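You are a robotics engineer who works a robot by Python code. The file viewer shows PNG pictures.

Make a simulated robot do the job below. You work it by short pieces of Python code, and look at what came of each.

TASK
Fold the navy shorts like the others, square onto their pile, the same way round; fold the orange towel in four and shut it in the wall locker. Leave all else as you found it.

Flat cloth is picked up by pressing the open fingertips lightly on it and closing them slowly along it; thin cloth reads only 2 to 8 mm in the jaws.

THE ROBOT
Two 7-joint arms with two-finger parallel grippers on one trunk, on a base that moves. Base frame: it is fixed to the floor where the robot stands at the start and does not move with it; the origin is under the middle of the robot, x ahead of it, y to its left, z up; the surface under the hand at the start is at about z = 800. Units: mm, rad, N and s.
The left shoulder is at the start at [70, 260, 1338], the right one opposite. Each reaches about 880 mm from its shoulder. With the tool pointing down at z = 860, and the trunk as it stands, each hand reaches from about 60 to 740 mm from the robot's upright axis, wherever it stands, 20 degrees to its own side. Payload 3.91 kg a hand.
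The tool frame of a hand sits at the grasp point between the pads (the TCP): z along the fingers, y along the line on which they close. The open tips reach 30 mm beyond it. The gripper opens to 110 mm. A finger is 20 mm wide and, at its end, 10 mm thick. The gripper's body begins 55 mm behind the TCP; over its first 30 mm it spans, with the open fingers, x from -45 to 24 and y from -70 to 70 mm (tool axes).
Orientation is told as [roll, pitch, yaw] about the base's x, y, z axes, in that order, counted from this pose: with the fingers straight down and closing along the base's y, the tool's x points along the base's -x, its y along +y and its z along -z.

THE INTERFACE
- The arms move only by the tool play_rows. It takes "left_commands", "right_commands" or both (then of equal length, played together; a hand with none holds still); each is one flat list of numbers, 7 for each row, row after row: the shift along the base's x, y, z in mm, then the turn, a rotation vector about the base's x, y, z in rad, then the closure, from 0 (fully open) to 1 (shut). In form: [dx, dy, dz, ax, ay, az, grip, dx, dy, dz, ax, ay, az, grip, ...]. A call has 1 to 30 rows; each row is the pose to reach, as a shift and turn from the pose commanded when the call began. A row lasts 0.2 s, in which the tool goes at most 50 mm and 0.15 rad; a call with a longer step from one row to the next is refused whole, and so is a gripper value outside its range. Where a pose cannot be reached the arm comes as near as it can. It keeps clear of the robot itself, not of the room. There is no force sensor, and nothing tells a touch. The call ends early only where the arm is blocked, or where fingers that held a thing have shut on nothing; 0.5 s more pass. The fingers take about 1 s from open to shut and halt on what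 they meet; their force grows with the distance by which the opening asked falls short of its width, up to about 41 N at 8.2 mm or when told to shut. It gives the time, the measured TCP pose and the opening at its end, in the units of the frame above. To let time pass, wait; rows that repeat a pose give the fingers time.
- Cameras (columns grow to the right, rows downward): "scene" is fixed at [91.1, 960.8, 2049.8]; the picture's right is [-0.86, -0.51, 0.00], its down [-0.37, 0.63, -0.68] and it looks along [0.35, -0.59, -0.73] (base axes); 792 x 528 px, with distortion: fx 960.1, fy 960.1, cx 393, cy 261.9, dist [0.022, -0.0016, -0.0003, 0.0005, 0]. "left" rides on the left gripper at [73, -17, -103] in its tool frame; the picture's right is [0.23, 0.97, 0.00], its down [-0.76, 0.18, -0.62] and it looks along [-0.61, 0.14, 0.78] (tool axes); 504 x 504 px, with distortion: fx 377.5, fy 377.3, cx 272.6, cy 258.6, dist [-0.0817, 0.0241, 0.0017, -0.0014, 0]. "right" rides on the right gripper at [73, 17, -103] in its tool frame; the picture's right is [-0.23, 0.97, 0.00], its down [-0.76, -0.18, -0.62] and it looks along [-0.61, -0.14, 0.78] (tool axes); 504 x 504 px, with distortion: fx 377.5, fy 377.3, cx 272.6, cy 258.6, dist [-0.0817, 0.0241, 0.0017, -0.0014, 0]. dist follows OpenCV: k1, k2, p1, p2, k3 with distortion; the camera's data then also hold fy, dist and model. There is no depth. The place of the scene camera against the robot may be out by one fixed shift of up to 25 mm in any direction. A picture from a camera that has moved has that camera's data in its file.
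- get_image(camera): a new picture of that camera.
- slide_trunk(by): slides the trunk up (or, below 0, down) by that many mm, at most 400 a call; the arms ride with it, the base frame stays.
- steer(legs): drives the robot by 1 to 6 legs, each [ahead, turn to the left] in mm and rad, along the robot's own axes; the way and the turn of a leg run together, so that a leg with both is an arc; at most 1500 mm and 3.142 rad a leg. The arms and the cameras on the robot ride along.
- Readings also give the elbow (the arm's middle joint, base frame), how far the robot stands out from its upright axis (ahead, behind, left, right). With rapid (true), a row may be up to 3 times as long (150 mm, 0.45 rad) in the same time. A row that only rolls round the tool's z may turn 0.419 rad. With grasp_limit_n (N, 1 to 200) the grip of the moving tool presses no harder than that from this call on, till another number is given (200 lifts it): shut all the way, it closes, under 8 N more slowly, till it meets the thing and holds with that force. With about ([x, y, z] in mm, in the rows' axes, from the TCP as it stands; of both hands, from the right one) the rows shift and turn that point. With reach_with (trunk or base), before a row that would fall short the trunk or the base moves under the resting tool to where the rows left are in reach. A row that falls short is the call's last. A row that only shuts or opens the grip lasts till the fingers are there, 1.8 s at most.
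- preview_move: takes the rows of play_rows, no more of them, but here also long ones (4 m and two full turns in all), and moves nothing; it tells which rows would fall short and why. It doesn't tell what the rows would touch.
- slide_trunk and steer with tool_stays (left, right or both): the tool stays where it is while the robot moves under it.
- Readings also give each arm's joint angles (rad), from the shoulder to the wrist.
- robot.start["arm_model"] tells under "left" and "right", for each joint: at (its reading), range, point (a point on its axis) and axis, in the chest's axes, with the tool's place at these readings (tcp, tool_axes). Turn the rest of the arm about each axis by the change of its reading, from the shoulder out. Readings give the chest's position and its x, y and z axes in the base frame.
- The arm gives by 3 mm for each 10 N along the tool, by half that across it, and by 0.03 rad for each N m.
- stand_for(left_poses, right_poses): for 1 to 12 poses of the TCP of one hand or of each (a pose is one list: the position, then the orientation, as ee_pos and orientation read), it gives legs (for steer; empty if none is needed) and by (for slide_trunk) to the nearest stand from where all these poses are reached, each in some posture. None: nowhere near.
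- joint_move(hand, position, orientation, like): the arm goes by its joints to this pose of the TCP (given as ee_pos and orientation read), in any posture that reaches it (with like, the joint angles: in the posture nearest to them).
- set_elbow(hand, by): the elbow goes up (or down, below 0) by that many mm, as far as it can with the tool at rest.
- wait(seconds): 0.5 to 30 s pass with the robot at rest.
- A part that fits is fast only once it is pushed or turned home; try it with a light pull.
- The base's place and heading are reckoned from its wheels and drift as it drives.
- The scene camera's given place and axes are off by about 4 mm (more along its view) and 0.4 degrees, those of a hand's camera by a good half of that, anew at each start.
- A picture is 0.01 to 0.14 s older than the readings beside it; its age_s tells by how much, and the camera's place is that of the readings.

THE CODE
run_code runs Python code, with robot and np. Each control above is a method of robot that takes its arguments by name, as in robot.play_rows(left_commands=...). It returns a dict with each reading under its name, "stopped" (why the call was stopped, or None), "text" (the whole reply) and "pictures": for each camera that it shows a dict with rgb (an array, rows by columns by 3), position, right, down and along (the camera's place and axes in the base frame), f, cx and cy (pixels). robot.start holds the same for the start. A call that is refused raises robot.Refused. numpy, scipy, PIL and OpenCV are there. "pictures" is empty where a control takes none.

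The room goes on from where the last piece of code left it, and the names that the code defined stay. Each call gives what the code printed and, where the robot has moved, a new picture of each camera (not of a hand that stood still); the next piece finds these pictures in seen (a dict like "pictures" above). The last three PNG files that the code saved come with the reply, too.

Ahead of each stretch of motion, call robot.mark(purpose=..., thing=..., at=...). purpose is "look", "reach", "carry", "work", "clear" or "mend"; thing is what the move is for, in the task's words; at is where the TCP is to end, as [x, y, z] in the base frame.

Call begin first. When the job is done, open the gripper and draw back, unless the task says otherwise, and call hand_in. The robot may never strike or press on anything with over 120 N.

Request:
begin()

```text
The code runs in /workdir/runs/start0.
time: 0.0
left_ee_pos: [599.6, 203.5, 1042.5]
left_orientation: [0.0, 0.0, 0.0]
left_width: 110.0
left_joint angles: [1.944, -0.41, 2.552, 1.466, 0.773, 0.417, -2.627]
left_elbow: [409.0, 125.0, 1443.0]
right_ee_pos: [574.2, -266.8, 1042.6]
right_orientation: [0.0, 0.0, 0.0]
right_width: 110.0
right_joint angles: [1.733, 0.517, -1.995, 1.525, -1.234, 0.155, 2.576]
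right_elbow: [410.0, -423.0, 1380.0]
trunk travel left (down, up): [-848.0, 92.0]
robot x, y, heading: [-0.7, 0.4, -0.002]
stands out: [650.0, 280.0, 340.0, 500.0]
chest position: [0.3, -0.2, 1337.6]
chest axes: [[1.0, 0.0, -0.0002], [0.0, 1.0, 0.0001], [0.0002, -0.0001, 1.0]]
at 0 s; pictures: scene, right, left
```

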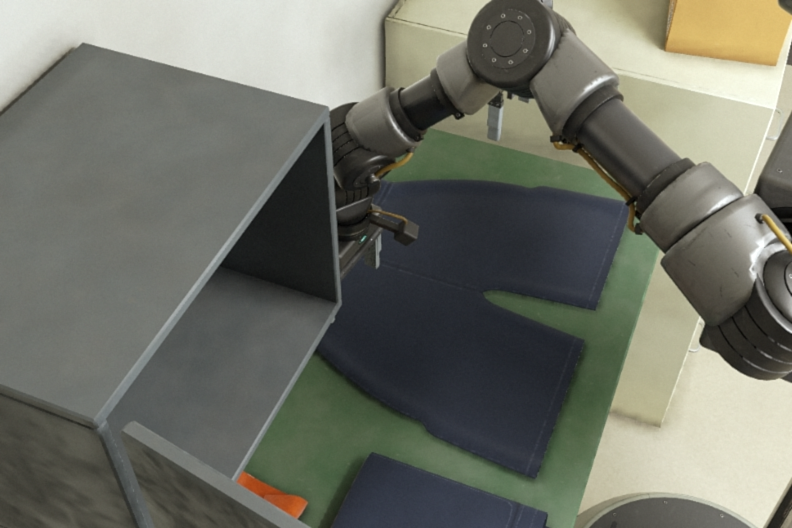

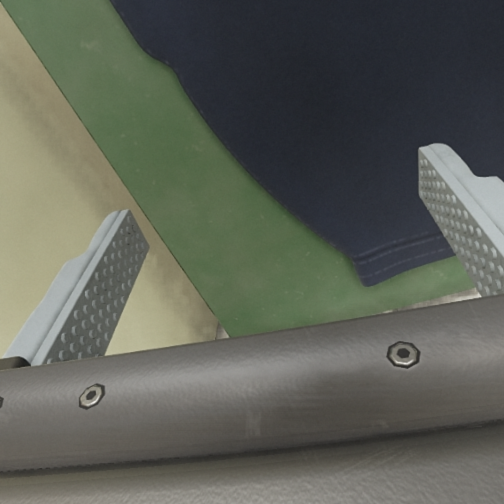

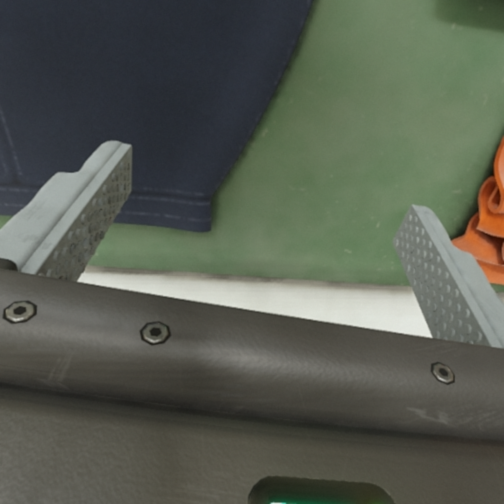

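```python
import cv2, json
from PIL import Image
from scipy.spatial.transform import Rotation as R
S=robot.start
print(S.keys())
for k,p in S['pictures'].items():
    print(k,{a:(b if a!='rgb' else b.shape) for a,b in p.items()})
print(json.dumps(S['arm_model'],default=str)[:3000])
def save(p,name,scale=2,crop=None):
    im=p['rgb'] if isinstance(p,dict) else p
    im=np.asarray(im,dtype=np.uint8)
    if crop: im=im[crop[1]:crop[3],crop[0]:crop[2]]
    im=cv2.resize(im,None,fx=scale,fy=scale,interpolation=cv2.INTER_CUBIC)
    Image.fromarray(im).save(name)
save(S['pictures']['scene'],'s0.png',2)
```

```text
dict_keys(['stopped', 'text', 'time', 'left_ee_pos', 'left_orientation', 'left_width', 'left_joint angles', 'left_elbow', 'right_ee_pos', 'right_orientation', 'right_width', 'right_joint angles', 'right_elbow', 'trunk travel left (down, up)', 'robot x, y, heading', 'stands out', 'chest position', 'chest axes', 'pictures', 'arm_model'])
scene {'position': array([  91.1,  960.8, 2049.8]), 'right': array([-0.8619, -0.5071,  0.    ]), 'down': array([-0.371 ,  0.6305, -0.6818]), 'along': array([ 0.3458, -0.5877, -0.7315]), 'f': 960.1, 'cx': 393.0, 'cy': 261.9, 'fy': 960.1, 'dist': array([ 0.022 , -0.0016, -0.0003,  0.0005,  0.    ]), 'model': 'radial', 'age_s': 0.101, 'rgb': (528, 792, 3)}
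right {'position': array([ 501.4, -249.7, 1144.7]), 'right': array([0.2285, 0.9736, 0.0013]), 'down': array([ 0.7615, -0.1795,  0.6229]), 'along': array([ 0.6067, -0.1413, -0.7823]), 'f': 377.5, 'cx': 272.6, 'cy': 258.6, 'fy': 377.3, 'dist': array([-0.0817,  0.0241,  0.0017, -0.0014,  0.    ]), 'model': 'radial', 'age_s': 0.104, 'rgb': (504, 504, 3)}
left {'position': array([ 526.5,  186.3, 1145.9]), 'right': array([-2.263e-01,  9.741e-01,  6.000e-04]), 'down': array([0.7623, 0.1767, 0.6226]), 'along': array([ 0.6064,  0.1414, -0.7825]), 'f': 377.5, 'cx': 272.6, 'cy': 258.6, 'fy': 377.3, 'dist': array([-0.0817,  0.0241,  0.0017, -0.0014,  0.    ]), 'model': 'radial', 'age_s': 0.112, 'rgb': (504, 504, 3)}
{"left": {"at": [1.94447, -0.4098, 2.55237, 1.4659, 0.77353, 0.41748, -2.62724], "range": [[-1.15192, 2.96706], [-0.40143, 2.56563], [-2.56563, 2.56563], [0.03491, 2.51327], [-1.46608, 1.46608], [-2.00713, 2.00713], [-3.00197, 3.00197]], "point": [[69.7, 187.9, 0.1], [69.7, 260.3, 0.1], [166.6, 215.1, 38.1], [408.6, 125.4, 105.3], [571.7, 219.4, -33.9], [599.1, 203.9, -104.8], [599.1, 203.8, -159.8]], "axis": [[0.0, -1.0, 0.0001], [-0.3652, 0.0001, 0.9309], [-0.8539, 0.3983, -0.335], [0.1054, 0.7626, 0.6382], [-0.7958, 0.4495, -0.4058], [0.492, 0.8706, -0.0005], [-0.0001, 0.0006, 1.0]], "slides": [false, false, false, false, false, false, false], "tcp": [599.1, 203.7, -294.8], "tool_axes": [[-1.0, 0.0002, -0.0001], [0.0002, 1.0, -0.0006], [0.0001, -0.0006, -1.0]]}, "right": {"at": [1.73259, 0.51697, -1.99421, 1.52612, -1.23342, 0.15516, 2.5768], "range": [[-1.15192, 2.96706], [-0.40143, 2.56563], [-2.56563, 2.56563], [0.03491, 2.51327], [-1.46608, 1.46608], [-2.00713, 2.00713], [-3.00197, 3.00197]], "point": [[69.7, -187.6, 0.1], [69.7, -260.0, 0.1], [167.1, -316.1, 16.1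], [410.2, -422.4, 42.9], [563.4, -260.2, -28.0], [573.6, -266.6, -104.6], [573.7, -266.6, -159.6]], "axis": [[0.0, -1.0, 0.0001], [0.1614, -0.0001, -0.9869], [0.8579, -0.4942, 0.1403], [0.0533, 0.3573, 0.9325], [0.8342, -0.5292, 0.1551], [0.5355, 0.8445, 0.0007], [0.0009, 0.0003, -1.0]], "slides": [false, false, false, false, false, false, false], "tcp": [573.8, -266.6, -294.6], "tool_axes": [[-1.0, 0.0003, -0.0009], [0.0003, 1.0, 0.0003], [0.0009, 0.0003, -1.0]]}}
at 0 s; pictures: s0.png
```

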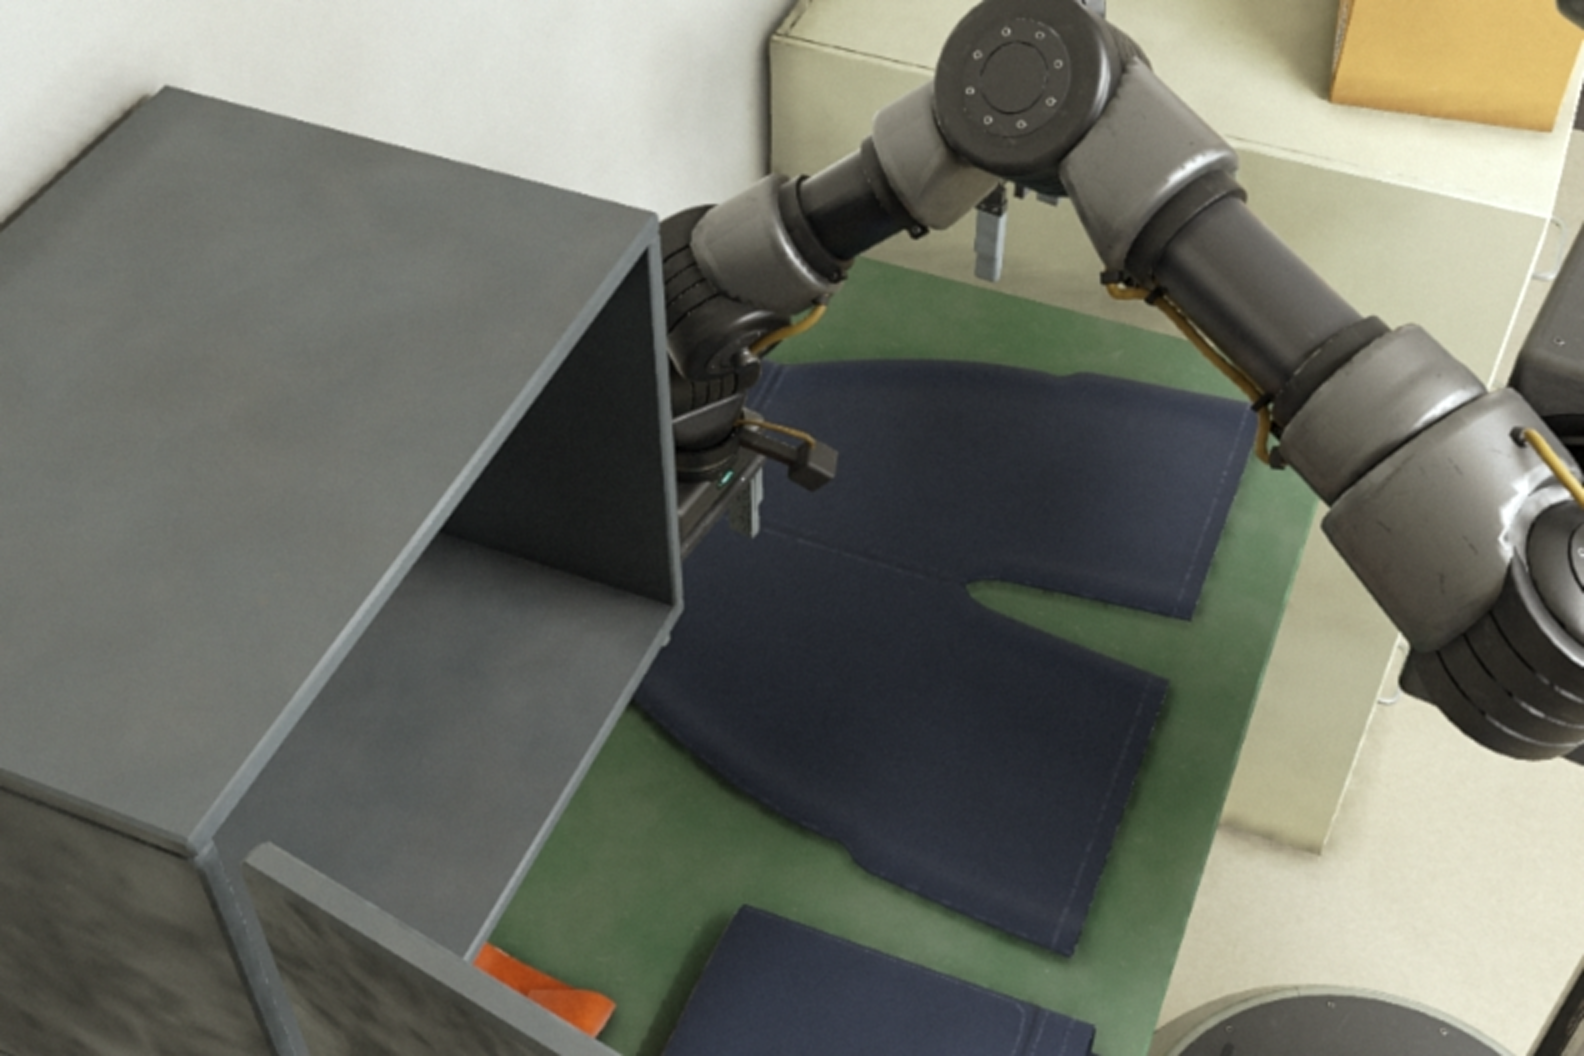

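```python
def KD(p):
    return np.array([[p['f'],0,p['cx']],[0,p.get('fy',p['f']),p['cy']],[0,0,1.]]), np.array(p['dist'],float)
def RM(p): return np.array([p['right'],p['down'],p['along']],float)
def ray(p,u,v):
    K,D=KD(p)
    x=cv2.undistortPointsIter(np.array([[[u,v]]],float),K,D,None,None,(3,50,1e-9))[0,0]
    d=RM(p).T@np.array([x[0],x[1],1.]); return np.array(p['position'],float),d/np.linalg.norm(d)
def onz(p,u,v,z=800):
    o,d=ray(p,u,v); return o+d*(z-o[2])/d[2]
def onax(p,u,v,ax,val):
    o,d=ray(p,u,v); return o+d*(val-o[ax])/d[ax]
def proj(p,P):
    P=np.atleast_2d(np.array(P,float)); K,D=KD(p)
    c=(P-p['position'])@RM(p).T
    x=c[:,0]/c[:,2]; y=c[:,1]/c[:,2]; r2=x*x+y*y
    k1,k2,p1,p2,k3=D
    rad=1+k1*r2+k2*r2**2+k3*r2**3
    xd=x*rad+2*p1*x*y+p2*(r2+2*x*x); yd=y*rad+p1*(r2+2*y*y)+2*p2*x*y
    uv=np.stack([K[0,0]*xd+K[0,2],K[1,1]*yd+K[1,2]],1)
    uv[(c[:,2]<=1)|(r2>1.6)]=-1e4
    return uv
def tri(obs):
    A=np.zeros((3,3));b=np.zeros(3);rs=[]
    for p,u,v in obs:
        o,d=ray(p,u,v); M=np.eye(3)-np.outer(d,d); A+=M;b+=M@o; rs.append((o,M))
    X=np.linalg.solve(A,b); return X,[float(np.linalg.norm(M@(X-o))) for o,M in rs]
def top(p,name=None,z=800,xr=(150,900),yr=(-500,900),s=1.0,grid=100,gain=1.0,gamma=1.0):
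    # x up, y to the left
    xs=np.arange(xr[1],xr[0],-1/s); ys=np.arange(yr[1],yr[0],-1/s)
    Y,X=np.meshgrid(ys,xs)
    uv=proj(p,np.stack([X.ravel(),Y.ravel(),np.full(X.size,z)],1)).astype(np.float32)
    im=cv2.remap(np.asarray(p['rgb'],np.uint8),uv[:,0].reshape(X.shape),uv[:,1].reshape(X.shape),cv2.INTER_CUBIC)
    im=(np.clip((im/255.*gain),0,1)**gamma*255).astype(np.uint8)
    if grid:
        ov=im.copy()
        for x in np.arange(np.ceil(xr[0]/grid)*grid,xr[1],grid):
            r=int(round((xr[1]-x)*s)); cv2.line(ov,(0,r),(im.shape[1],r),(255,255,0),1)
        for y in np.arange(np.ceil(yr[0]/grid)*grid,yr[1],grid):
            c=int(round((yr[1]-y)*s)); cv2.line(ov,(c,0),(c,im.shape[0]),(255,255,0),1)
        im=cv2.addWeighted(ov,0.3,im,0.7,0)
        for x in np.arange(np.ceil(xr[0]/grid)*grid,xr[1],grid):
            cv2.putText(im,str(int(x)),(2,int(round((xr[1]-x)*s))-2),0,0.4,(255,255,0),1)
        for y in np.arange(np.ceil(yr[0]/grid)*grid,yr[1],grid):
            cv2.putText(im,str(int(y)),(int(round((yr[1]-y)*s))+2,12),0,0.4,(255,255,0),1)
    if name: Image.fromarray(im).save(name)
    return im
P0=S['pictures']
top(P0['scene'],'t0.png',gamma=0.7)
top(P0['left'],'t1.png',gamma=0.7)
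top(P0['right'],'t2.png',gamma=0.7)
```

```text
at 0 s; pictures: t0.png, t1.png, t2.png
```

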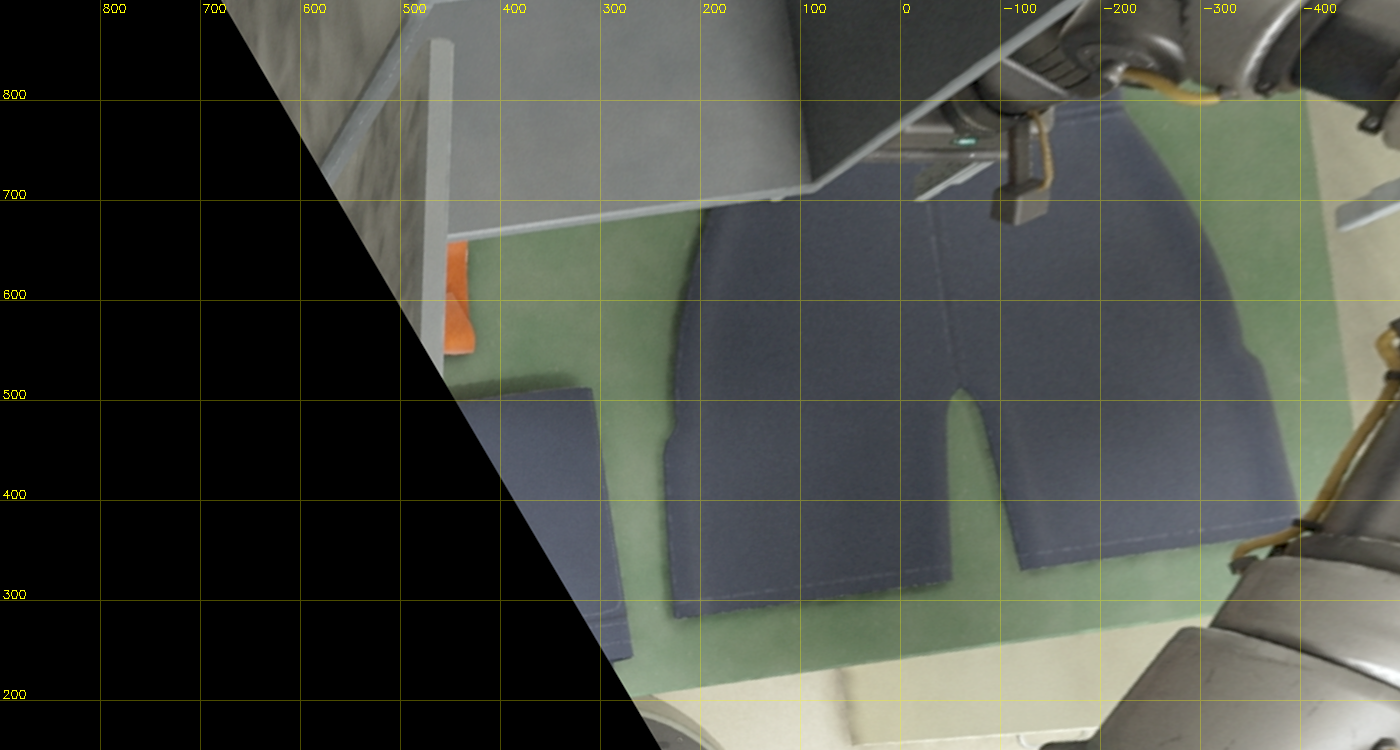

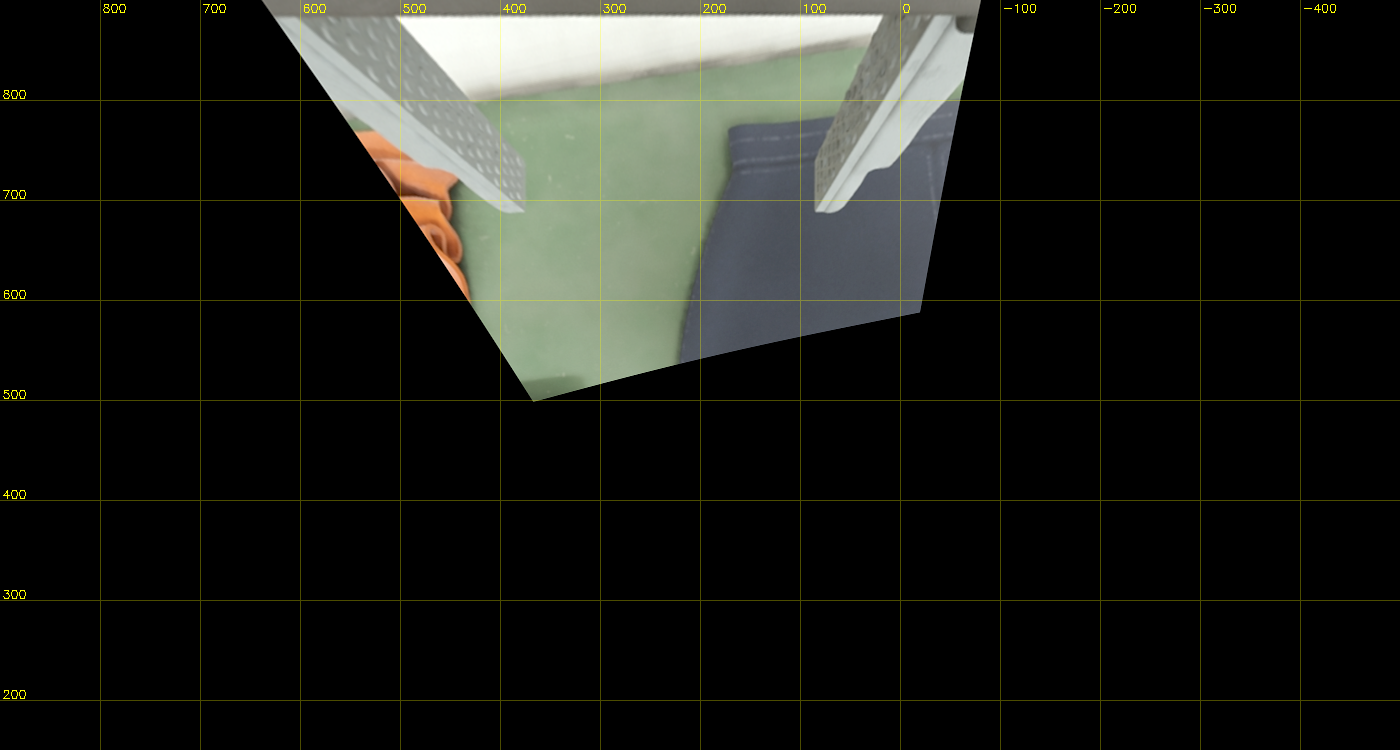

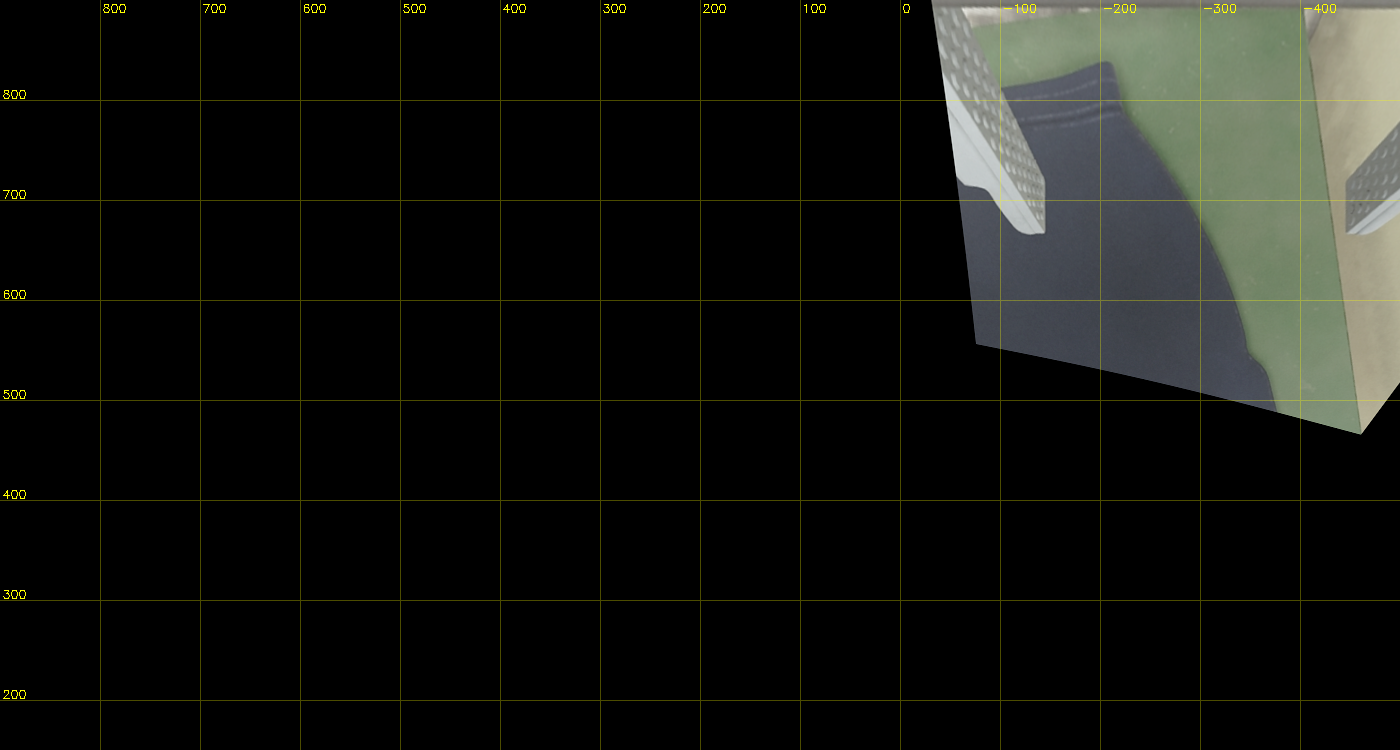

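```python
sc=P0['scene']
a=onz(sc,584,497);b=onz(sc,657,253); print(a,b)
e=b-a; TH=np.arctan2(e[0],-e[1]); print('table yaw',TH)
n=np.array([np.cos(TH),np.sin(TH),0]); m=np.array([-np.sin(TH),np.cos(TH),0])
def T(P): P=np.array(P,float); return np.round(np.array([P@n,P@m,P[2]]),1)
print('front',T(a),T(b))
print('back', T(onz(P0['left'],100,271)),T(onz(P0['left'],400,284)), T(onz(sc,430,129)))
def onpl(p,u,v,nn,val):
    o,d=ray(p,u,v); return o+d*(val-o@nn)/(d@nn)
for w in (855,870):
    A=onpl(sc,82.5,44,n,w); print(w,'top back right',T(A))
    B=onz(sc,328,107.5,A[2]); print(' top front right',T(B), 'top front left',T(onz(sc,97.5,425,A[2])))
    C=onpl(sc,340,304,n,B@n); print(' bottom front right',T(C))
    print(' door top',T(onz(sc,127,427,A[2])),T(onz(sc,300,524,A[2])))
print('side cabinet', T(onpl(sc,385,18,n,855)), T(onz(sc,661,426,0)))
save(sc,'a.png',4,(200,200,420,420)); save(sc,'b.png',4,(0,330,330,528))
```

```text
[208.1340581  217.31732955 800.        ] [ 285.34970725 -301.86013509  800.        ]
table yaw 0.14764461933523126
front [237.8 184.3 800. ] [ 237.8 -340.6  800. ]
back [858.4 -79.1 800. ] [850.1 291.4 800. ] [ 737.1 -515.4  800. ]
855 top back right [ 855.   264.7 1466. ]
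 top front right [ 571.6  265.  1466. ] top front left [ 571.8  659.8 1466. ]
 bottom front right [ 571.6  265.5 1171. ]
 door top [ 551.3  653.4 1466. ] [ 403.6  675.3 1466. ]
870 top back right [ 870.   248.5 1451.9]
 top front right [ 579.8  248.8 1451.9] top front left [ 580.   653.2 1451.9]
 bottom front right [ 579.8  249.4 1149.9]
 door top [ 559.   646.6 1451.9] [ 407.8  669.1 1451.9]
side cabinet [ 855.  -563.6 1003.4] [ 112.3 -564.2    0. ]
at 0 s; pictures: a.png, b.png
```

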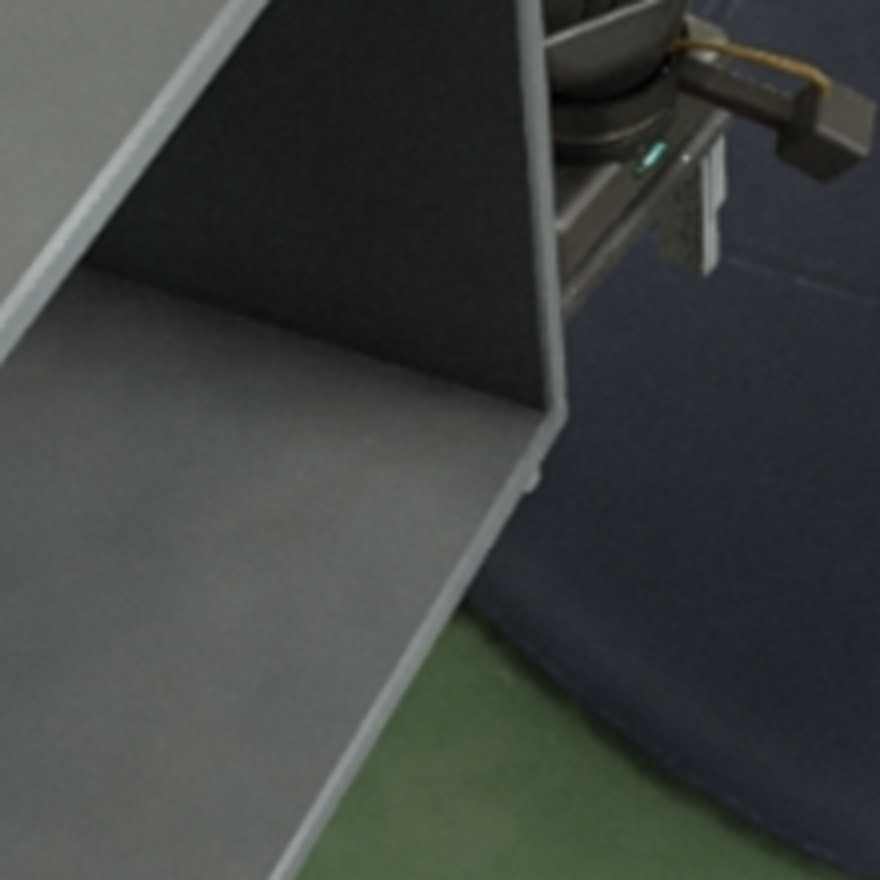

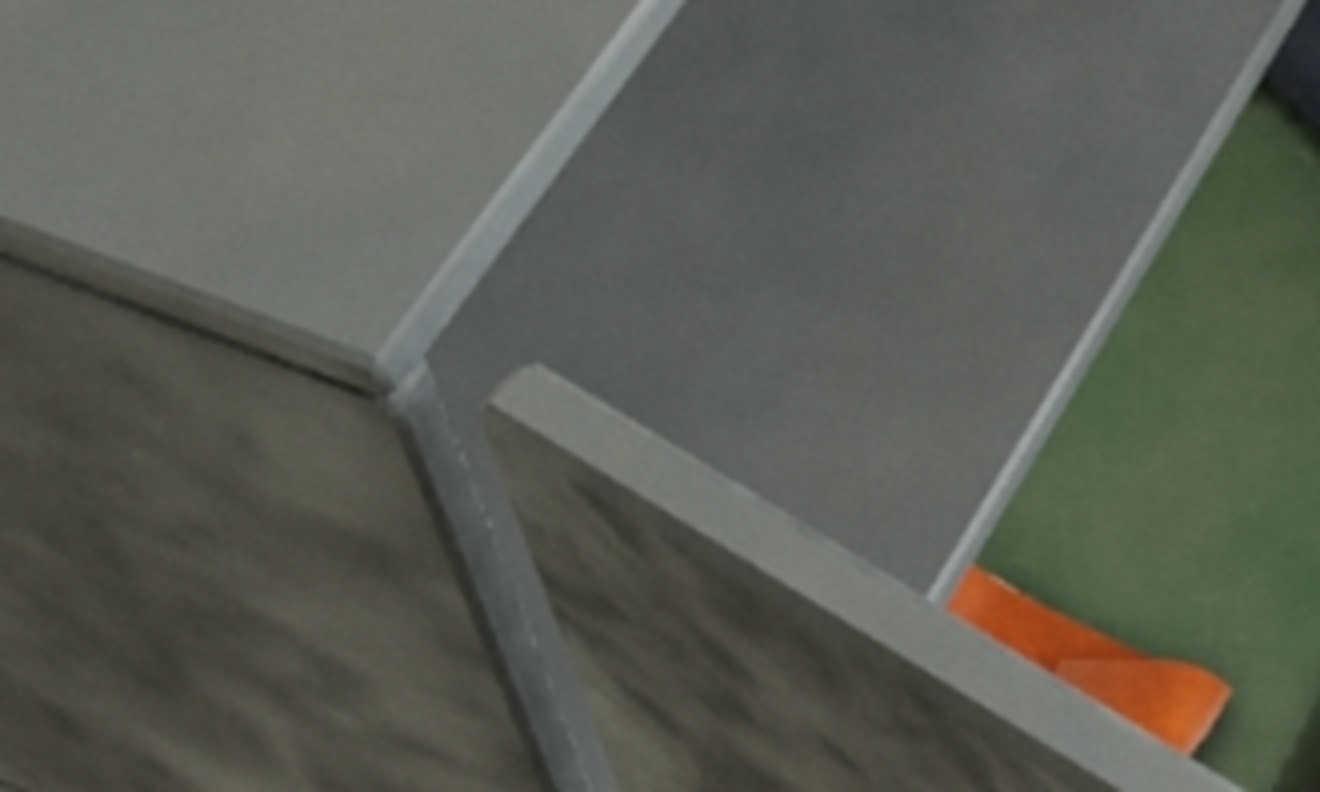

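```python
from scipy.interpolate import PchipInterpolator
TH=0.145
n=np.array([np.cos(TH),np.sin(TH),0]); m=np.array([-np.sin(TH),np.cos(TH),0])
RT=R.from_euler('z',TH); R0=np.diag([-1.,1,-1])
def B(u,v=None,z=None):
    if v is None: u,v,z=u
    return u*n+v*m+np.array([0,0,z])
def Tt(P): P=np.array(P,float); return np.array([P@n,P@m,P[2]])
def T(P): return np.round(Tt(P),1)
def ori(yaw=0,pitch=0,roll=0):  # degrees, table frame
    return RT*R.from_euler('xyz',np.radians([roll,pitch,yaw]))
def toolR(r): return r.as_matrix()@R0
last=S
cmd={}
def sync(r,hands=('left','right')):
    for h in hands:
        g=cmd[h][2] if h in cmd else 0.
        cmd[h]=[np.array(r[h+'_ee_pos'],float),R.from_euler('xyz',r[h+'_orientation']),g]
sync(S)
def W(p=None,r=None,g=None,n=None): return dict(p=None if p is None else B(p),r=r,g=g,n=n)
def mkrows(left=None,right=None,step=42,astep=0.12):
    H={h:w for h,w in (('left',left),('right',right)) if w}
    K=len(next(iter(H.values()))); keys={}
    for h,ws in H.items():
        assert len(ws)==K
        p,r,g=cmd[h]; ks=[(p,r,g)]
        for w in ws:
            p=p if w['p'] is None else w['p']; r=r if w['r'] is None else w['r']; g=g if w['g'] is None else w['g']
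            ks.append((p,r,g))
        keys[h]=ks
    for f in (1,1.1,1.2,1.35,1.5,1.8):
        t=[0]
        for i in range(K):
            N=1
            for h in H:
                a,b=keys[h][i],keys[h][i+1]
                N=max(N,int(np.ceil(f*np.linalg.norm(b[0]-a[0])/step)),int(np.ceil(f*(b[1]*a[1].inv()).magnitude()/astep)),H[h][i]['n'] or 1)
            t.append(t[-1]+N)
        tt=np.arange(0,t[-1]+1); out={}; ok=True
        for h in H:
            ks=keys[h]
            P=PchipInterpolator(t,np.array([Tt(k[0]) for k in ks]))(tt); P=np.array([B(x) for x in P])
            G=np.interp(tt,t,[k[2] for k in ks]); Rs=[]
            for x in tt:
                i=min(np.searchsorted(t,x,side='right')-1,K-1); s=(x-t[i])/(t[i+1]-t[i])
                Rs.append(R.from_rotvec(s*(ks[i+1][1]*ks[i][1].inv()).as_rotvec())*ks[i][1])
            if np.linalg.norm(np.diff(P,axis=0),axis=1).max()>49: ok=False
            out[h]=list(zip(P[1:],Rs[1:],G[1:]))
        if ok: break
    return out
def flat(h,rows):
    p0,r0,_=cmd[h]; o=[]
    for p,r,g in rows: o+=list(map(float,p-p0))+list(map(float,(r*r0.inv()).as_rotvec()))+[float(np.clip(g,0,1))]
    return o
def status(r):
    for h in ('left','right'):
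        e=(RT.inv()*R.from_euler('xyz',r[h+'_orientation'])).as_euler('xyz',degrees=True)
        print(h,'tcp',T(r[h+'_ee_pos']),'ypr',np.round(e[::-1],1),'w',r[h+'_width'],'elbow',T(r[h+'_elbow']),'q',r[h+'_joint angles'])
    print('t',r['time'],'base',r['robot x, y, heading'],'chest z',r['chest position'][2],'stopped',r['stopped'])
def play(out,quiet=False,**kw):
    global last
    N=len(next(iter(out.values()))); nch=int(np.ceil(N/30)); sz=int(np.ceil(N/nch))
    for i in range(0,N,sz):
        args={h+'_commands':flat(h,rows[i:i+sz]) for h,rows in out.items()}
        r=robot.play_rows(**args,**kw); last=r
        for h,rows in out.items(): cmd[h]=list(rows[min(i+sz,N)-1])
        if r['stopped']:
            print('STOPPED',r['text']); sync(r,out.keys()); break
        bad=[h for h in out if np.linalg.norm(cmd[h][0]-r[h+'_ee_pos'])>15]
        if bad: print('OFF',bad,r['text']); sync(r,bad); break
    if not quiet: status(r)
    return r
def go(left=None,right=None,step=42,astep=0.12,quiet=False,**kw): return play(mkrows(left,right,step,astep),quiet,**kw)
def prev(left=None,right=None,step=42,astep=0.12):
    out=mkrows(left,right,step,astep); N=len(next(iter(out.values())))
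    idx=np.unique(np.round(np.linspace(0,N-1,min(N,30))).astype(int))
    r=robot.preview_move(**{h+'_commands':flat(h,[rows[i] for i in idx]) for h,rows in out.items()})
    print(N,'rows;',r['text']); return r
def mark(purpose,thing,at): robot.mark(purpose=purpose,thing=thing,at=[float(x) for x in np.round(B(at),0)])
def top(p,name=None,z=800,ur=(200,900),vr=(-550,750),s=1.0,grid=100,gain=1.0,gamma=0.7):
    xs=np.arange(ur[1],ur[0],-1/s); ys=np.arange(vr[1],vr[0],-1/s)
    Y,X=np.meshgrid(ys,xs)
    PP=X.ravel()[:,None]*n+Y.ravel()[:,None]*m+np.array([0,0,z])
    uv=proj(p,PP).astype(np.float32)
    im=cv2.remap(np.asarray(p['rgb'],np.uint8),uv[:,0].reshape(X.shape),uv[:,1].reshape(X.shape),cv2.INTER_CUBIC)
    im=(np.clip((im/255.*gain),0,1)**gamma*255).astype(np.uint8)
    if grid:
        ov=im.copy()
        us=np.arange(np.ceil(ur[0]/grid)*grid,ur[1],grid); vs=np.arange(np.ceil(vr[0]/grid)*grid,vr[1],grid)
        for x in us:
            r=int(round((ur[1]-x)*s)); cv2.line(ov,(0,r),(im.shape[1],r),(255,255,0),1)
        for y in vs:
            c=int(round((vr[1]-y)*s)); cv2.line(ov,(c,0),(c,im.shape[0]),(255,255,0),1)
        im=cv2.addWeighted(ov,0.25,im,0.75,0)
        for x in us: cv2.putText(im,str(int(x)),(2,int(round((ur[1]-x)*s))-2),0,0.4,(255,255,0),1)
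        for y in vs: cv2.putText(im,str(int(y)),(int(round((vr[1]-y)*s))+2,12),0,0.4,(255,255,0),1)
    if name: Image.fromarray(im).save(name)
    return im
status(S)
r=prev(left=[W((450,160,1060),ori(-8,0)),W((270,330,1090),ori(-8,0))])
print(r.keys())
# mosaic of the start
a=top(sc);b=top(P0['left']);c=top(P0['right'])
for x,cam in ((b,'left'),(c,'right')):
    mk=np.zeros(a.shape[:2],bool); mk[20:220]=True
    mk&=top(P0[cam],grid=0).sum(2)>0
    a[mk]=x[mk]
Image.fromarray(a).save('m.png')
```

```text
left tcp [ 622.7  114.7 1042.5] ypr [-8.3  0.   0. ] w 110.0 elbow [ 422.8   64.6 1443. ] q [1.944, -0.41, 2.552, 1.466, 0.773, 0.417, -2.627]
right tcp [ 529.6 -347.  1042.6] ypr [-8.3  0.   0. ] w 110.0 elbow [ 344.6 -477.8 1380. ] q [1.733, 0.517, -1.995, 1.525, -1.234, 0.155, 2.576]
t 0.0 base [-0.7, 0.4, -0.002] chest z 1337.6 stopped None
11 rows; left hand would fall short: row 1, 2, 3, 4, 5, 6, 7, 8, 9, 10, 11 (row 1: joint 2, 3 at its end (1 is at the shoulder); short by 37.0 mm and 0.0 rad; the last pose is in reach with the trunk moved by -300.0 mm; with reach_with the robot looks for a place from which the rows are in reach)
dict_keys(['stopped', 'text', 'left hand would fall short', 'pictures'])
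at 0 s; pictures: scene, m.png
```

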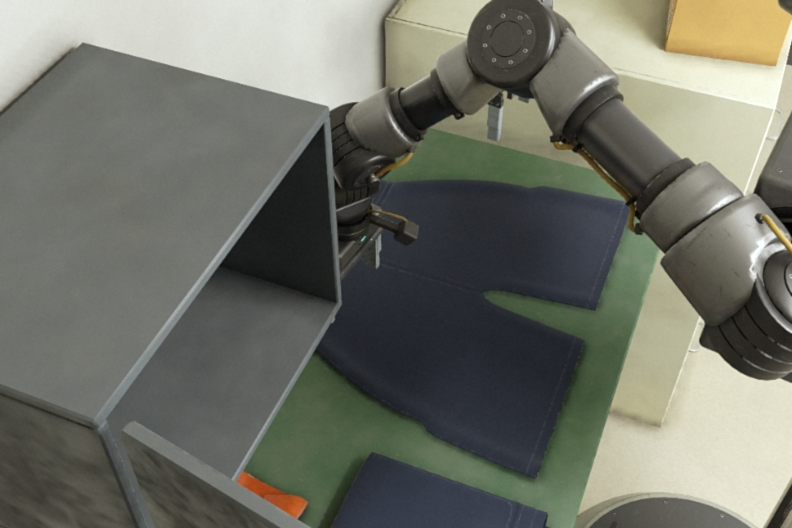

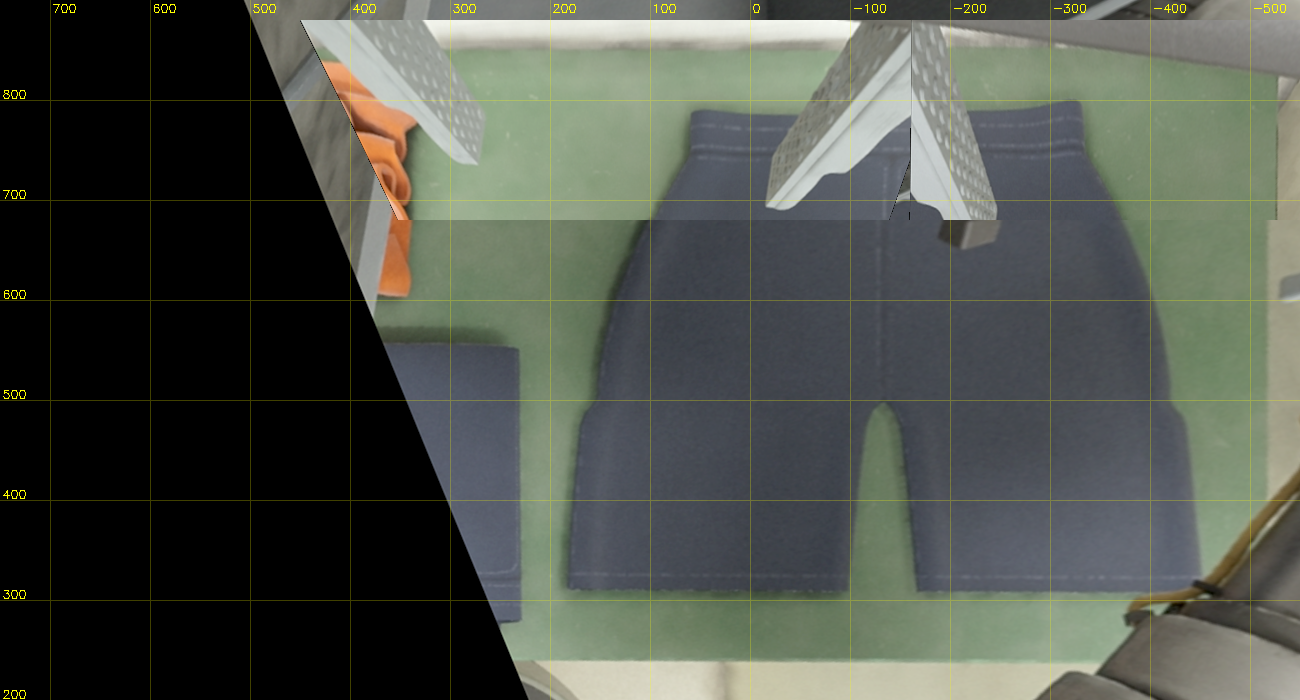

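```python
from scipy.optimize import least_squares
AM=S['arm_model']
def rod(a,t):
    K=np.array([[0,-a[2],a[1]],[a[2],0,-a[0]],[-a[1],a[0],0]]); return np.eye(3)+np.sin(t)*K+(1-np.cos(t))*K@K
MD={h:dict(at=np.array(AM[h]['at']),pt=np.array(AM[h]['point']),ax=np.array([np.array(a)/np.linalg.norm(a) for a in AM[h]['axis']]),tcp=np.array(AM[h]['tcp']),R=np.array(AM[h]['tool_axes']).T,lim=np.array(AM[h]['range'])) for h in ('left','right')}
def chest(r=None):
    r=r or last; return np.array(r['chest position'],float),np.array(r['chest axes'],float).T
def chestT(u,v,z,yaw=0): return B(u,v,z),ori(yaw).as_matrix()
def fk(h,q,ch=None):
    c,Rc=ch or chest(); M=MD[h]; Rm=Rc.copy(); t=c.copy(); pts=[]; axs=[]
    for i in range(7):
        p=M['pt'][i]; pts.append(Rm@p+t); axs.append(Rm@M['ax'][i])
        Ri=rod(M['ax'][i],q[i]-M['at'][i]); t=t+Rm@(p-Ri@p); Rm=Rm@Ri
    return Rm@M['tcp']+t,Rm@M['R'],np.array(pts),np.array(axs)
def ik(h,p,r,q0,ch=None,it=60,mg=0.03):
    Rt=toolR(r); q=np.array(q0,float); lo=MD[h]['lim'][:,0]+mg; hi=MD[h]['lim'][:,1]-mg; q=np.clip(q,lo,hi)
    for k in range(it):
        P,Rm,pts,axs=fk(h,q,ch)
        e=np.r_[(p-P)/300,R.from_matrix(Rt@Rm.T).as_rotvec()]
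        if np.linalg.norm(e)<1e-3: break
        J=np.vstack([np.cross(axs,P-pts).T/300,axs.T]); free=np.ones(7,bool)
        for _ in range(3):
            Jf=J*free; dq=Jf.T@np.linalg.solve(Jf@Jf.T+2e-3*np.eye(6),e)
            blk=((q<=lo+1e-6)&(dq<0))|((q>=hi-1e-6)&(dq>0))
            if not (blk&free).any(): break
            free&=~blk
        dq*=min(1,0.4/(np.abs(dq).max()+1e-9)); q=np.clip(q+dq,lo,hi)
    return q,np.linalg.norm(e[:3])*300,np.linalg.norm(e[3:])
rng=np.random.default_rng(0)
def iks(h,p,r,ch=None,N=40,show=True):
    sols=[]
    for k in range(N):
        q0=rng.uniform(MD[h]['lim'][:,0],MD[h]['lim'][:,1])
        q,a,b=ik(h,p,r,q0,ch)
        if a<1.5 and b<0.01 and all(np.abs(q-s).max()>0.3 for s in sols): sols.append(q)
    sols.sort(key=lambda q:q[2])
    if show:
        for q in sols: print('  ',np.round(q,2),'elbow',T(fk(h,q,ch)[2][3]),'w5',T(fk(h,q,ch)[2][4]))
    return sols
for h in ('left','right'): print(fk(h,S[h+'_joint angles'])[0])
print('start left'); iks('left',np.array(S['left_ee_pos']),R.identity())
for cz in (1338,1200):
    print('look',cz); iks('left',B(270,330,1090),ori(-8),(np.array([0,0,cz]),np.eye(3)))
    print('look2',cz); iks('left',B(330,350,1050),ori(0,8),(np.array([0,0,cz]),np.eye(3)))
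```

```text
[ 599.35173053  203.69868023 1042.49410493]
[ 574.28663466 -267.37705936 1042.92929356]
start left
   [ 1.87  0.25 -2.36  1.44 -0.9   0.37  2.77] elbow [ 475.   267.4 1428. ] w5 [ 594.9  108.5 1304.7]
   [ 1.66  0.36 -1.88  1.34 -1.32  0.14  2.56] elbow [ 482.4  297.7 1361.5] w5 [ 612.4  110.1 1309.3]
look 1338
look2 1338
   [-0.79  2.54 -0.14  2.48 -0.36 -0.11  2.83] elbow [ 375.9  429.4 1534.3] w5 [ 376.6  353.3 1312.9]
   [ 2.17  0.16  2.54  2.48  0.36 -0.11  2.71] elbow [ 435.1  277.  1526. ] w5 [ 376.3  354.2 1313. ]
look 1200
look2 1200
at 0 s; pictures: none, as the robot has not moved
```

```python
def steer(legs,**kw):
    global last
    r=robot.steer(legs=legs,**kw); last=r; sync(r); status(r); 
    x,y,hd=r['robot x, y, heading']; print('base T',T([x,y,0]),np.degrees(hd-TH)); return r
mark('look','pile of folded shorts',(219,307,1042))
r=steer([[-150,0],[-200,0.30]])
print(r['text'])
```

```text
left tcp [ 425.8  176.8 1042.5] ypr [-5.1  0.   0. ] w 110.0 elbow [ 229.   115.1 1443. ] q [1.944, -0.41, 2.552, 1.466, 0.773, 0.417, -2.627]
right tcp [ 359.4 -289.7 1042.4] ypr [-5.1  0.   0. ] w 110.0 elbow [ 182.8 -429.9 1380. ] q [1.731, 0.517, -1.995, 1.524, -1.234, 0.155, 2.576]
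t 4.3 base [-191.4, 0.2, 0.056] chest z 1337.6 stopped stopped in leg 2: the robot was blocked (the scanner: something stands in the base's way); the commanded pose is now the measured one
base T [-189.4   27.9    0. ] -5.099324376664327
time: 4.3
left_ee_pos: [395.8, 236.5, 1042.5]
left_orientation: [0.0, 0.0, 0.056]
left_width: 110.0
left_joint angles: [1.944, -0.41, 2.552, 1.466, 0.773, 0.417, -2.627]
left_elbow: [210.0, 147.0, 1443.0]
right_ee_pos: [397.5, -234.7, 1042.4]
right_orientation: [0.0, 0.0, 0.056]
right_width: 110.0
right_joint angles: [1.731, 0.517, -1.995, 1.524, -1.234, 0.155, 2.576]
right_elbow: [243.0, -399.0, 1380.0]
trunk travel left (down, up): [-848.0, 92.0]
robot x, y, heading: [-191.4, 0.2, 0.056]
stands out: [650.0, 280.0, 340.0, 500.0]
chest position: [-190.9, -0.9, 1337.6]
chest axes: [[0.9984, 0.0567, -0.0002], [-0.0567, 0.9984, 0.0001], [0.0003, -0.0001, 1.0]]
stopped in leg 2: the robot was blocked (the scanner: something stands in the base's way); the commanded pose is now the measured one
at 4 s; pictures: scene, right, left
```

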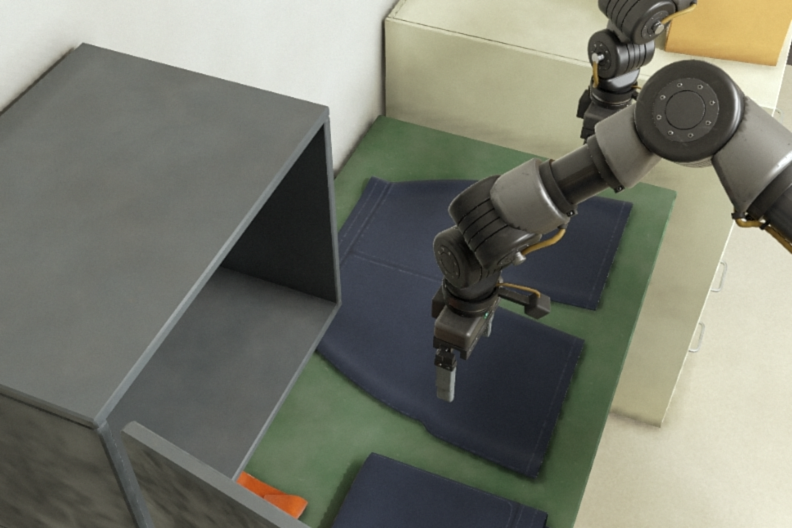

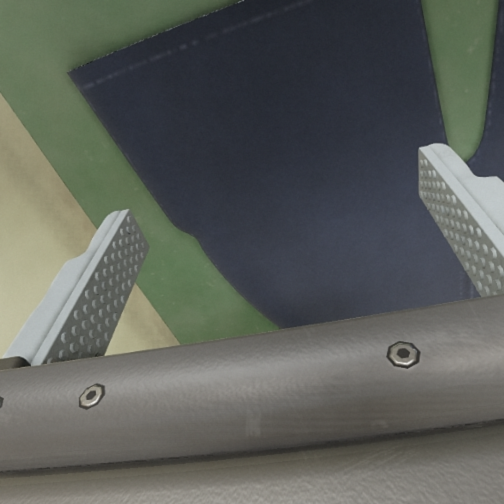

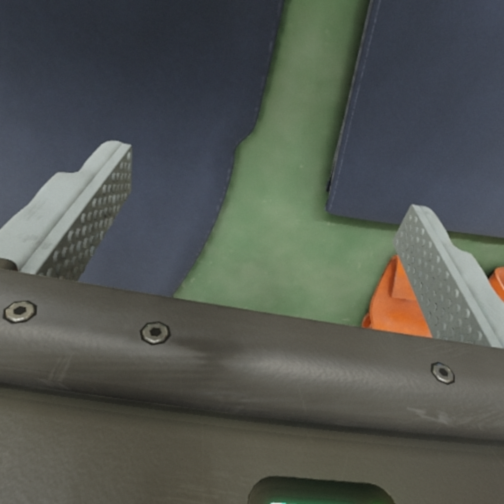

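```python
r=prev(left=[W((330,250,1050),ori(-3,-3)),W((220,370,1070),ori(-8,-10))])
q=np.array(last['left_joint angles'])
for p,o in (((330,250,1050),ori(-3,-3)),((220,370,1070),ori(-8,-10))):
    q,a,b=ik('left',B(p),o,q); print(np.round(q,2),a,b,T(fk('left',q)[2][3]))
```

```text
7 rows; left hand would fall short: row 1, 2, 3, 4, 5, 6, 7 (row 1: the arm would meet the robot's body; short by 39.0 mm and 0.017 rad; another posture of the arm reaches the last pose; with reach_with the robot looks for a place from which the rows are in reach)
[ 2.06 -0.37  2.54  1.97  0.72  0.11 -2.97] 7.18640058562552 0.021352252594199844 [ 220.   130.5 1484.5]
[ 2.07 -0.37  2.54  2.33  0.52 -0.24 -2.97] 53.77947555414349 0.3453177206512388 [ 218.8  130.6 1487.3]
at 4 s; pictures: scene
```

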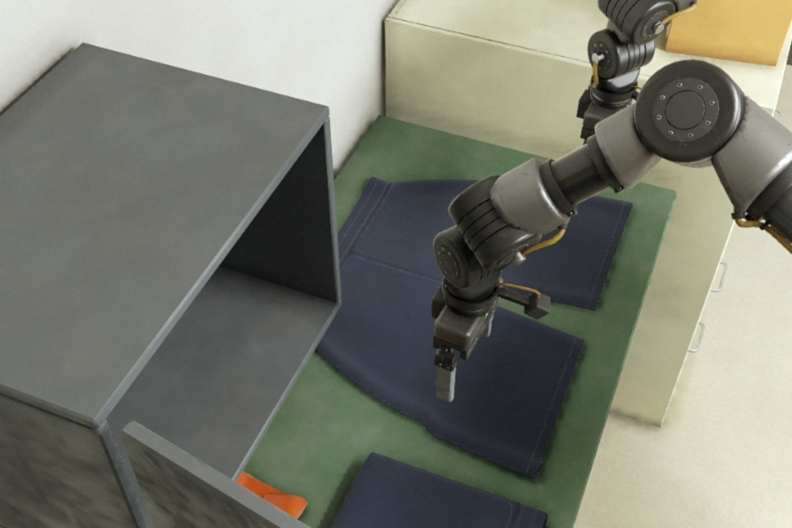

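```python
for yaw in (-30,-15,0,15):
  for pit in (0,-10):
    q=np.array(last['left_joint angles']); s=''
    for p,o in (((370,290,1050),ori((yaw-5)/2,pit/2)),((260,430,1060),ori(yaw,pit))):
        q,a,b=ik('left',B(p),o,q); s+=f'{np.round(q,2)} {a:.0f} {b:.2f} {T(fk("left",q)[2][3])} | '
    print(yaw,pit,s)
```

```text
-30 0 [ 1.8  -0.37  2.1   1.61  1.16  0.23 -2.97] 17 0.06 [ 248.2  136.6 1406.2] | [ 1.51 -0.27  1.65  1.51  1.44  0.16 -2.97] 103 0.35 [ 267.5  175.1 1314.4] | 
-30 -10 [ 1.78 -0.37  2.05  1.62  1.2   0.13 -2.97] 25 0.08 [ 249.8  137.1 1398.6] | [ 1.41 -0.36  1.52  1.66  1.44 -0.12 -2.97] 118 0.40 [ 253.4  144.4 1280.6] | 
-15 0 [ 1.9  -0.37  2.26  1.74  0.97  0.22 -2.97] 3 0.01 [ 239.9  134.6 1436.7] | [ 1.54 -0.29  1.65  1.71  1.44  0.1  -2.97] 71 0.25 [ 266.3  169.5 1323.7] | 
-15 -10 [ 1.91 -0.37  2.26  1.76  0.96  0.14 -2.97] 10 0.04 [ 239.6  134.6 1437.6] | [ 1.47 -0.36  1.57  1.83  1.44 -0.13 -2.97] 85 0.30 [ 256.3  145.3 1299.5] | 
0 0 [ 1.98 -0.32  2.41  1.77  0.82  0.25 -2.91] 0 0.00 [ 238.6  150.9 1460.8] | [ 1.58 -0.27  1.66  1.87  1.44  0.06 -2.97] 41 0.14 [ 268.7  176.8 1337.7] | 
0 -10 [ 2.01 -0.31  2.46  1.85  0.74  0.14 -2.97] 0 0.00 [ 234.9  153.4 1472.7] | [ 1.52 -0.33  1.61  1.97  1.44 -0.15 -2.97] 53 0.19 [ 261.2  154.5 1318.5] | 
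15 0 [ 1.99 -0.31  2.43  1.77  0.79  0.26 -2.79] 0 0.00 [ 238.5  154.5 1464.6] | [ 1.62 -0.23  1.69  2.01  1.44  0.02 -2.97] 11 0.04 [ 272.2  191.2 1352.8] | 
15 -10 [ 2.02 -0.31  2.47  1.85  0.72  0.14 -2.83] 0 0.00 [ 234.   152.1 1473.7] | [ 1.57 -0.29  1.65  2.11  1.44 -0.17 -2.97] 22 0.08 [ 266.6  169.5 1336.7] |
at 4 s; pictures: none, as the robot has not moved
```

```python
for tgt in (((280,370,1070),ori(22,-5)),((270,380,1100),ori(25,0)),((300,370,1120),ori(20,0))):
    r=prev(left=[W((385,270,1055),ori(8,-2)),W(*tgt)])
    q=np.array(last['left_joint angles'])
    for p,o in (((385,270,1055),ori(8,-2)),tgt):
        q,a,b=ik('left',B(p),o,q); print(np.round(q,2),round(a),round(b,2),T(fk('left',q)[2][3]))
def campose(h,p,r):
    Rm=toolR(r); s=-1 if h=='left' else 1
    d=dict(P0[h]); d['position']=p+Rm@np.array([73,17*s,-103.])
    Rc=RM(P0[h])@R0   # camera axes in tool frame
    d['right'],d['down'],d['along']=Rc@Rm.T
    return d
for tgt in (((280,370,1070),ori(22,-5)),((270,380,1100),ori(25,0)),((300,370,1120),ori(20,0))):
    c=campose('left',B(tgt[0]),tgt[1]); print(np.round(proj(c,[B(277,250,840),B(545,250,840),B(545,570,840),B(277,570,840)])).tolist())
```

```text
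7 rows; every row is in reach
[ 2.   -0.34  2.47  1.74  0.76  0.26 -2.68] 0 0.0 [ 232.9  144.2 1468.5]
[ 2.07 -0.21  2.33  2.17  0.76  0.   -2.9 ] 0 0.0 [ 236.5  192.6 1497.4]
7 rows; every row is in reach
[ 2.   -0.34  2.47  1.74  0.76  0.26 -2.68] 0 0.0 [ 232.9  144.2 1468.5]
[ 2.14 -0.18  2.29  2.15  0.79  0.18 -2.88] 0 0.0 [ 226.8  205.2 1521.9]
7 rows; every row is in reach
[ 2.   -0.34  2.47  1.74  0.76  0.26 -2.68] 0 0.0 [ 232.9  144.2 1468.5]
[ 2.16 -0.21  2.29  2.06  0.81  0.27 -2.87] 0 0.0 [ 219.4  195.1 1530.3]
[[139.0, -53.0], [46.0, 205.0], [284.0, 315.0], [442.0, 179.0]]
[[137.0, -26.0], [33.0, 206.0], [258.0, 324.0], [405.0, 193.0]]
[[165.0, -41.0], [73.0, 199.0], [296.0, 305.0], [437.0, 158.0]]
at 4 s; pictures: scene
```

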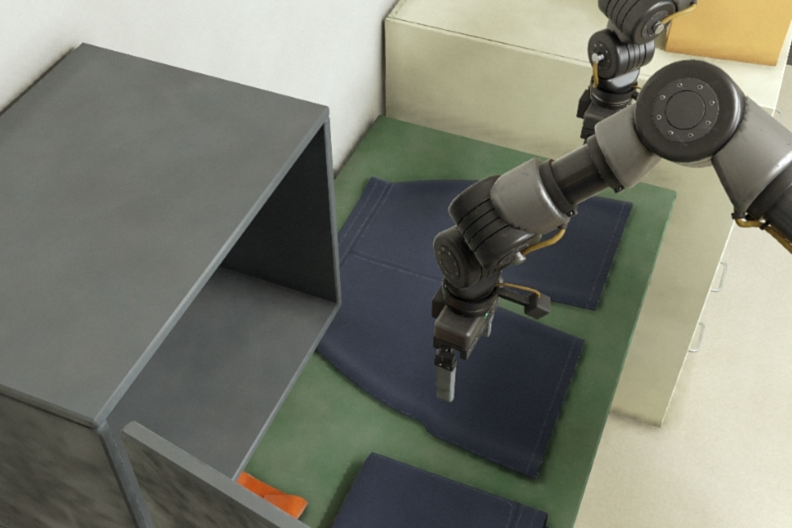

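```python
P1=dict(seen)
for k in ('left','right'): P1[k]=robot.get_image(camera=k)['pictures'][k]
tgt=((265,375,1140),ori(22,0))
c=campose('left',B(tgt[0]),tgt[1]); print(np.round(proj(c,[B(277,250,840),B(545,250,840),B(545,570,840),B(277,570,840)])).tolist())
ws=[W((385,270,1065),ori(8,-1)),W(*tgt)]
r=prev(left=ws)
if 'every row' in r['text']:
    mark('look','pile of folded shorts',tgt[0]); go(left=ws)
```

```text
[[150.0, -9.0], [61.0, 204.0], [272.0, 308.0], [402.0, 176.0]]
8 rows; every row is in reach
left tcp [ 265.8  374.3 1139.7] ypr [21.9  0.1  0.1] w 110.0 elbow [ 208.9  184.8 1542. ] q [2.197, -0.246, 2.201, 2.183, 0.871, 0.262, -2.936]
right tcp [ 360.1 -289.8 1041.9] ypr [-5.1  0.   0. ] w 110.0 elbow [ 182.8 -429.9 1380. ] q [1.731, 0.517, -1.995, 1.524, -1.232, 0.155, 2.576]
t 6.5 base [-191.4, 0.2, 0.056] chest z 1337.8 stopped None
at 7 s; pictures: scene, left
```

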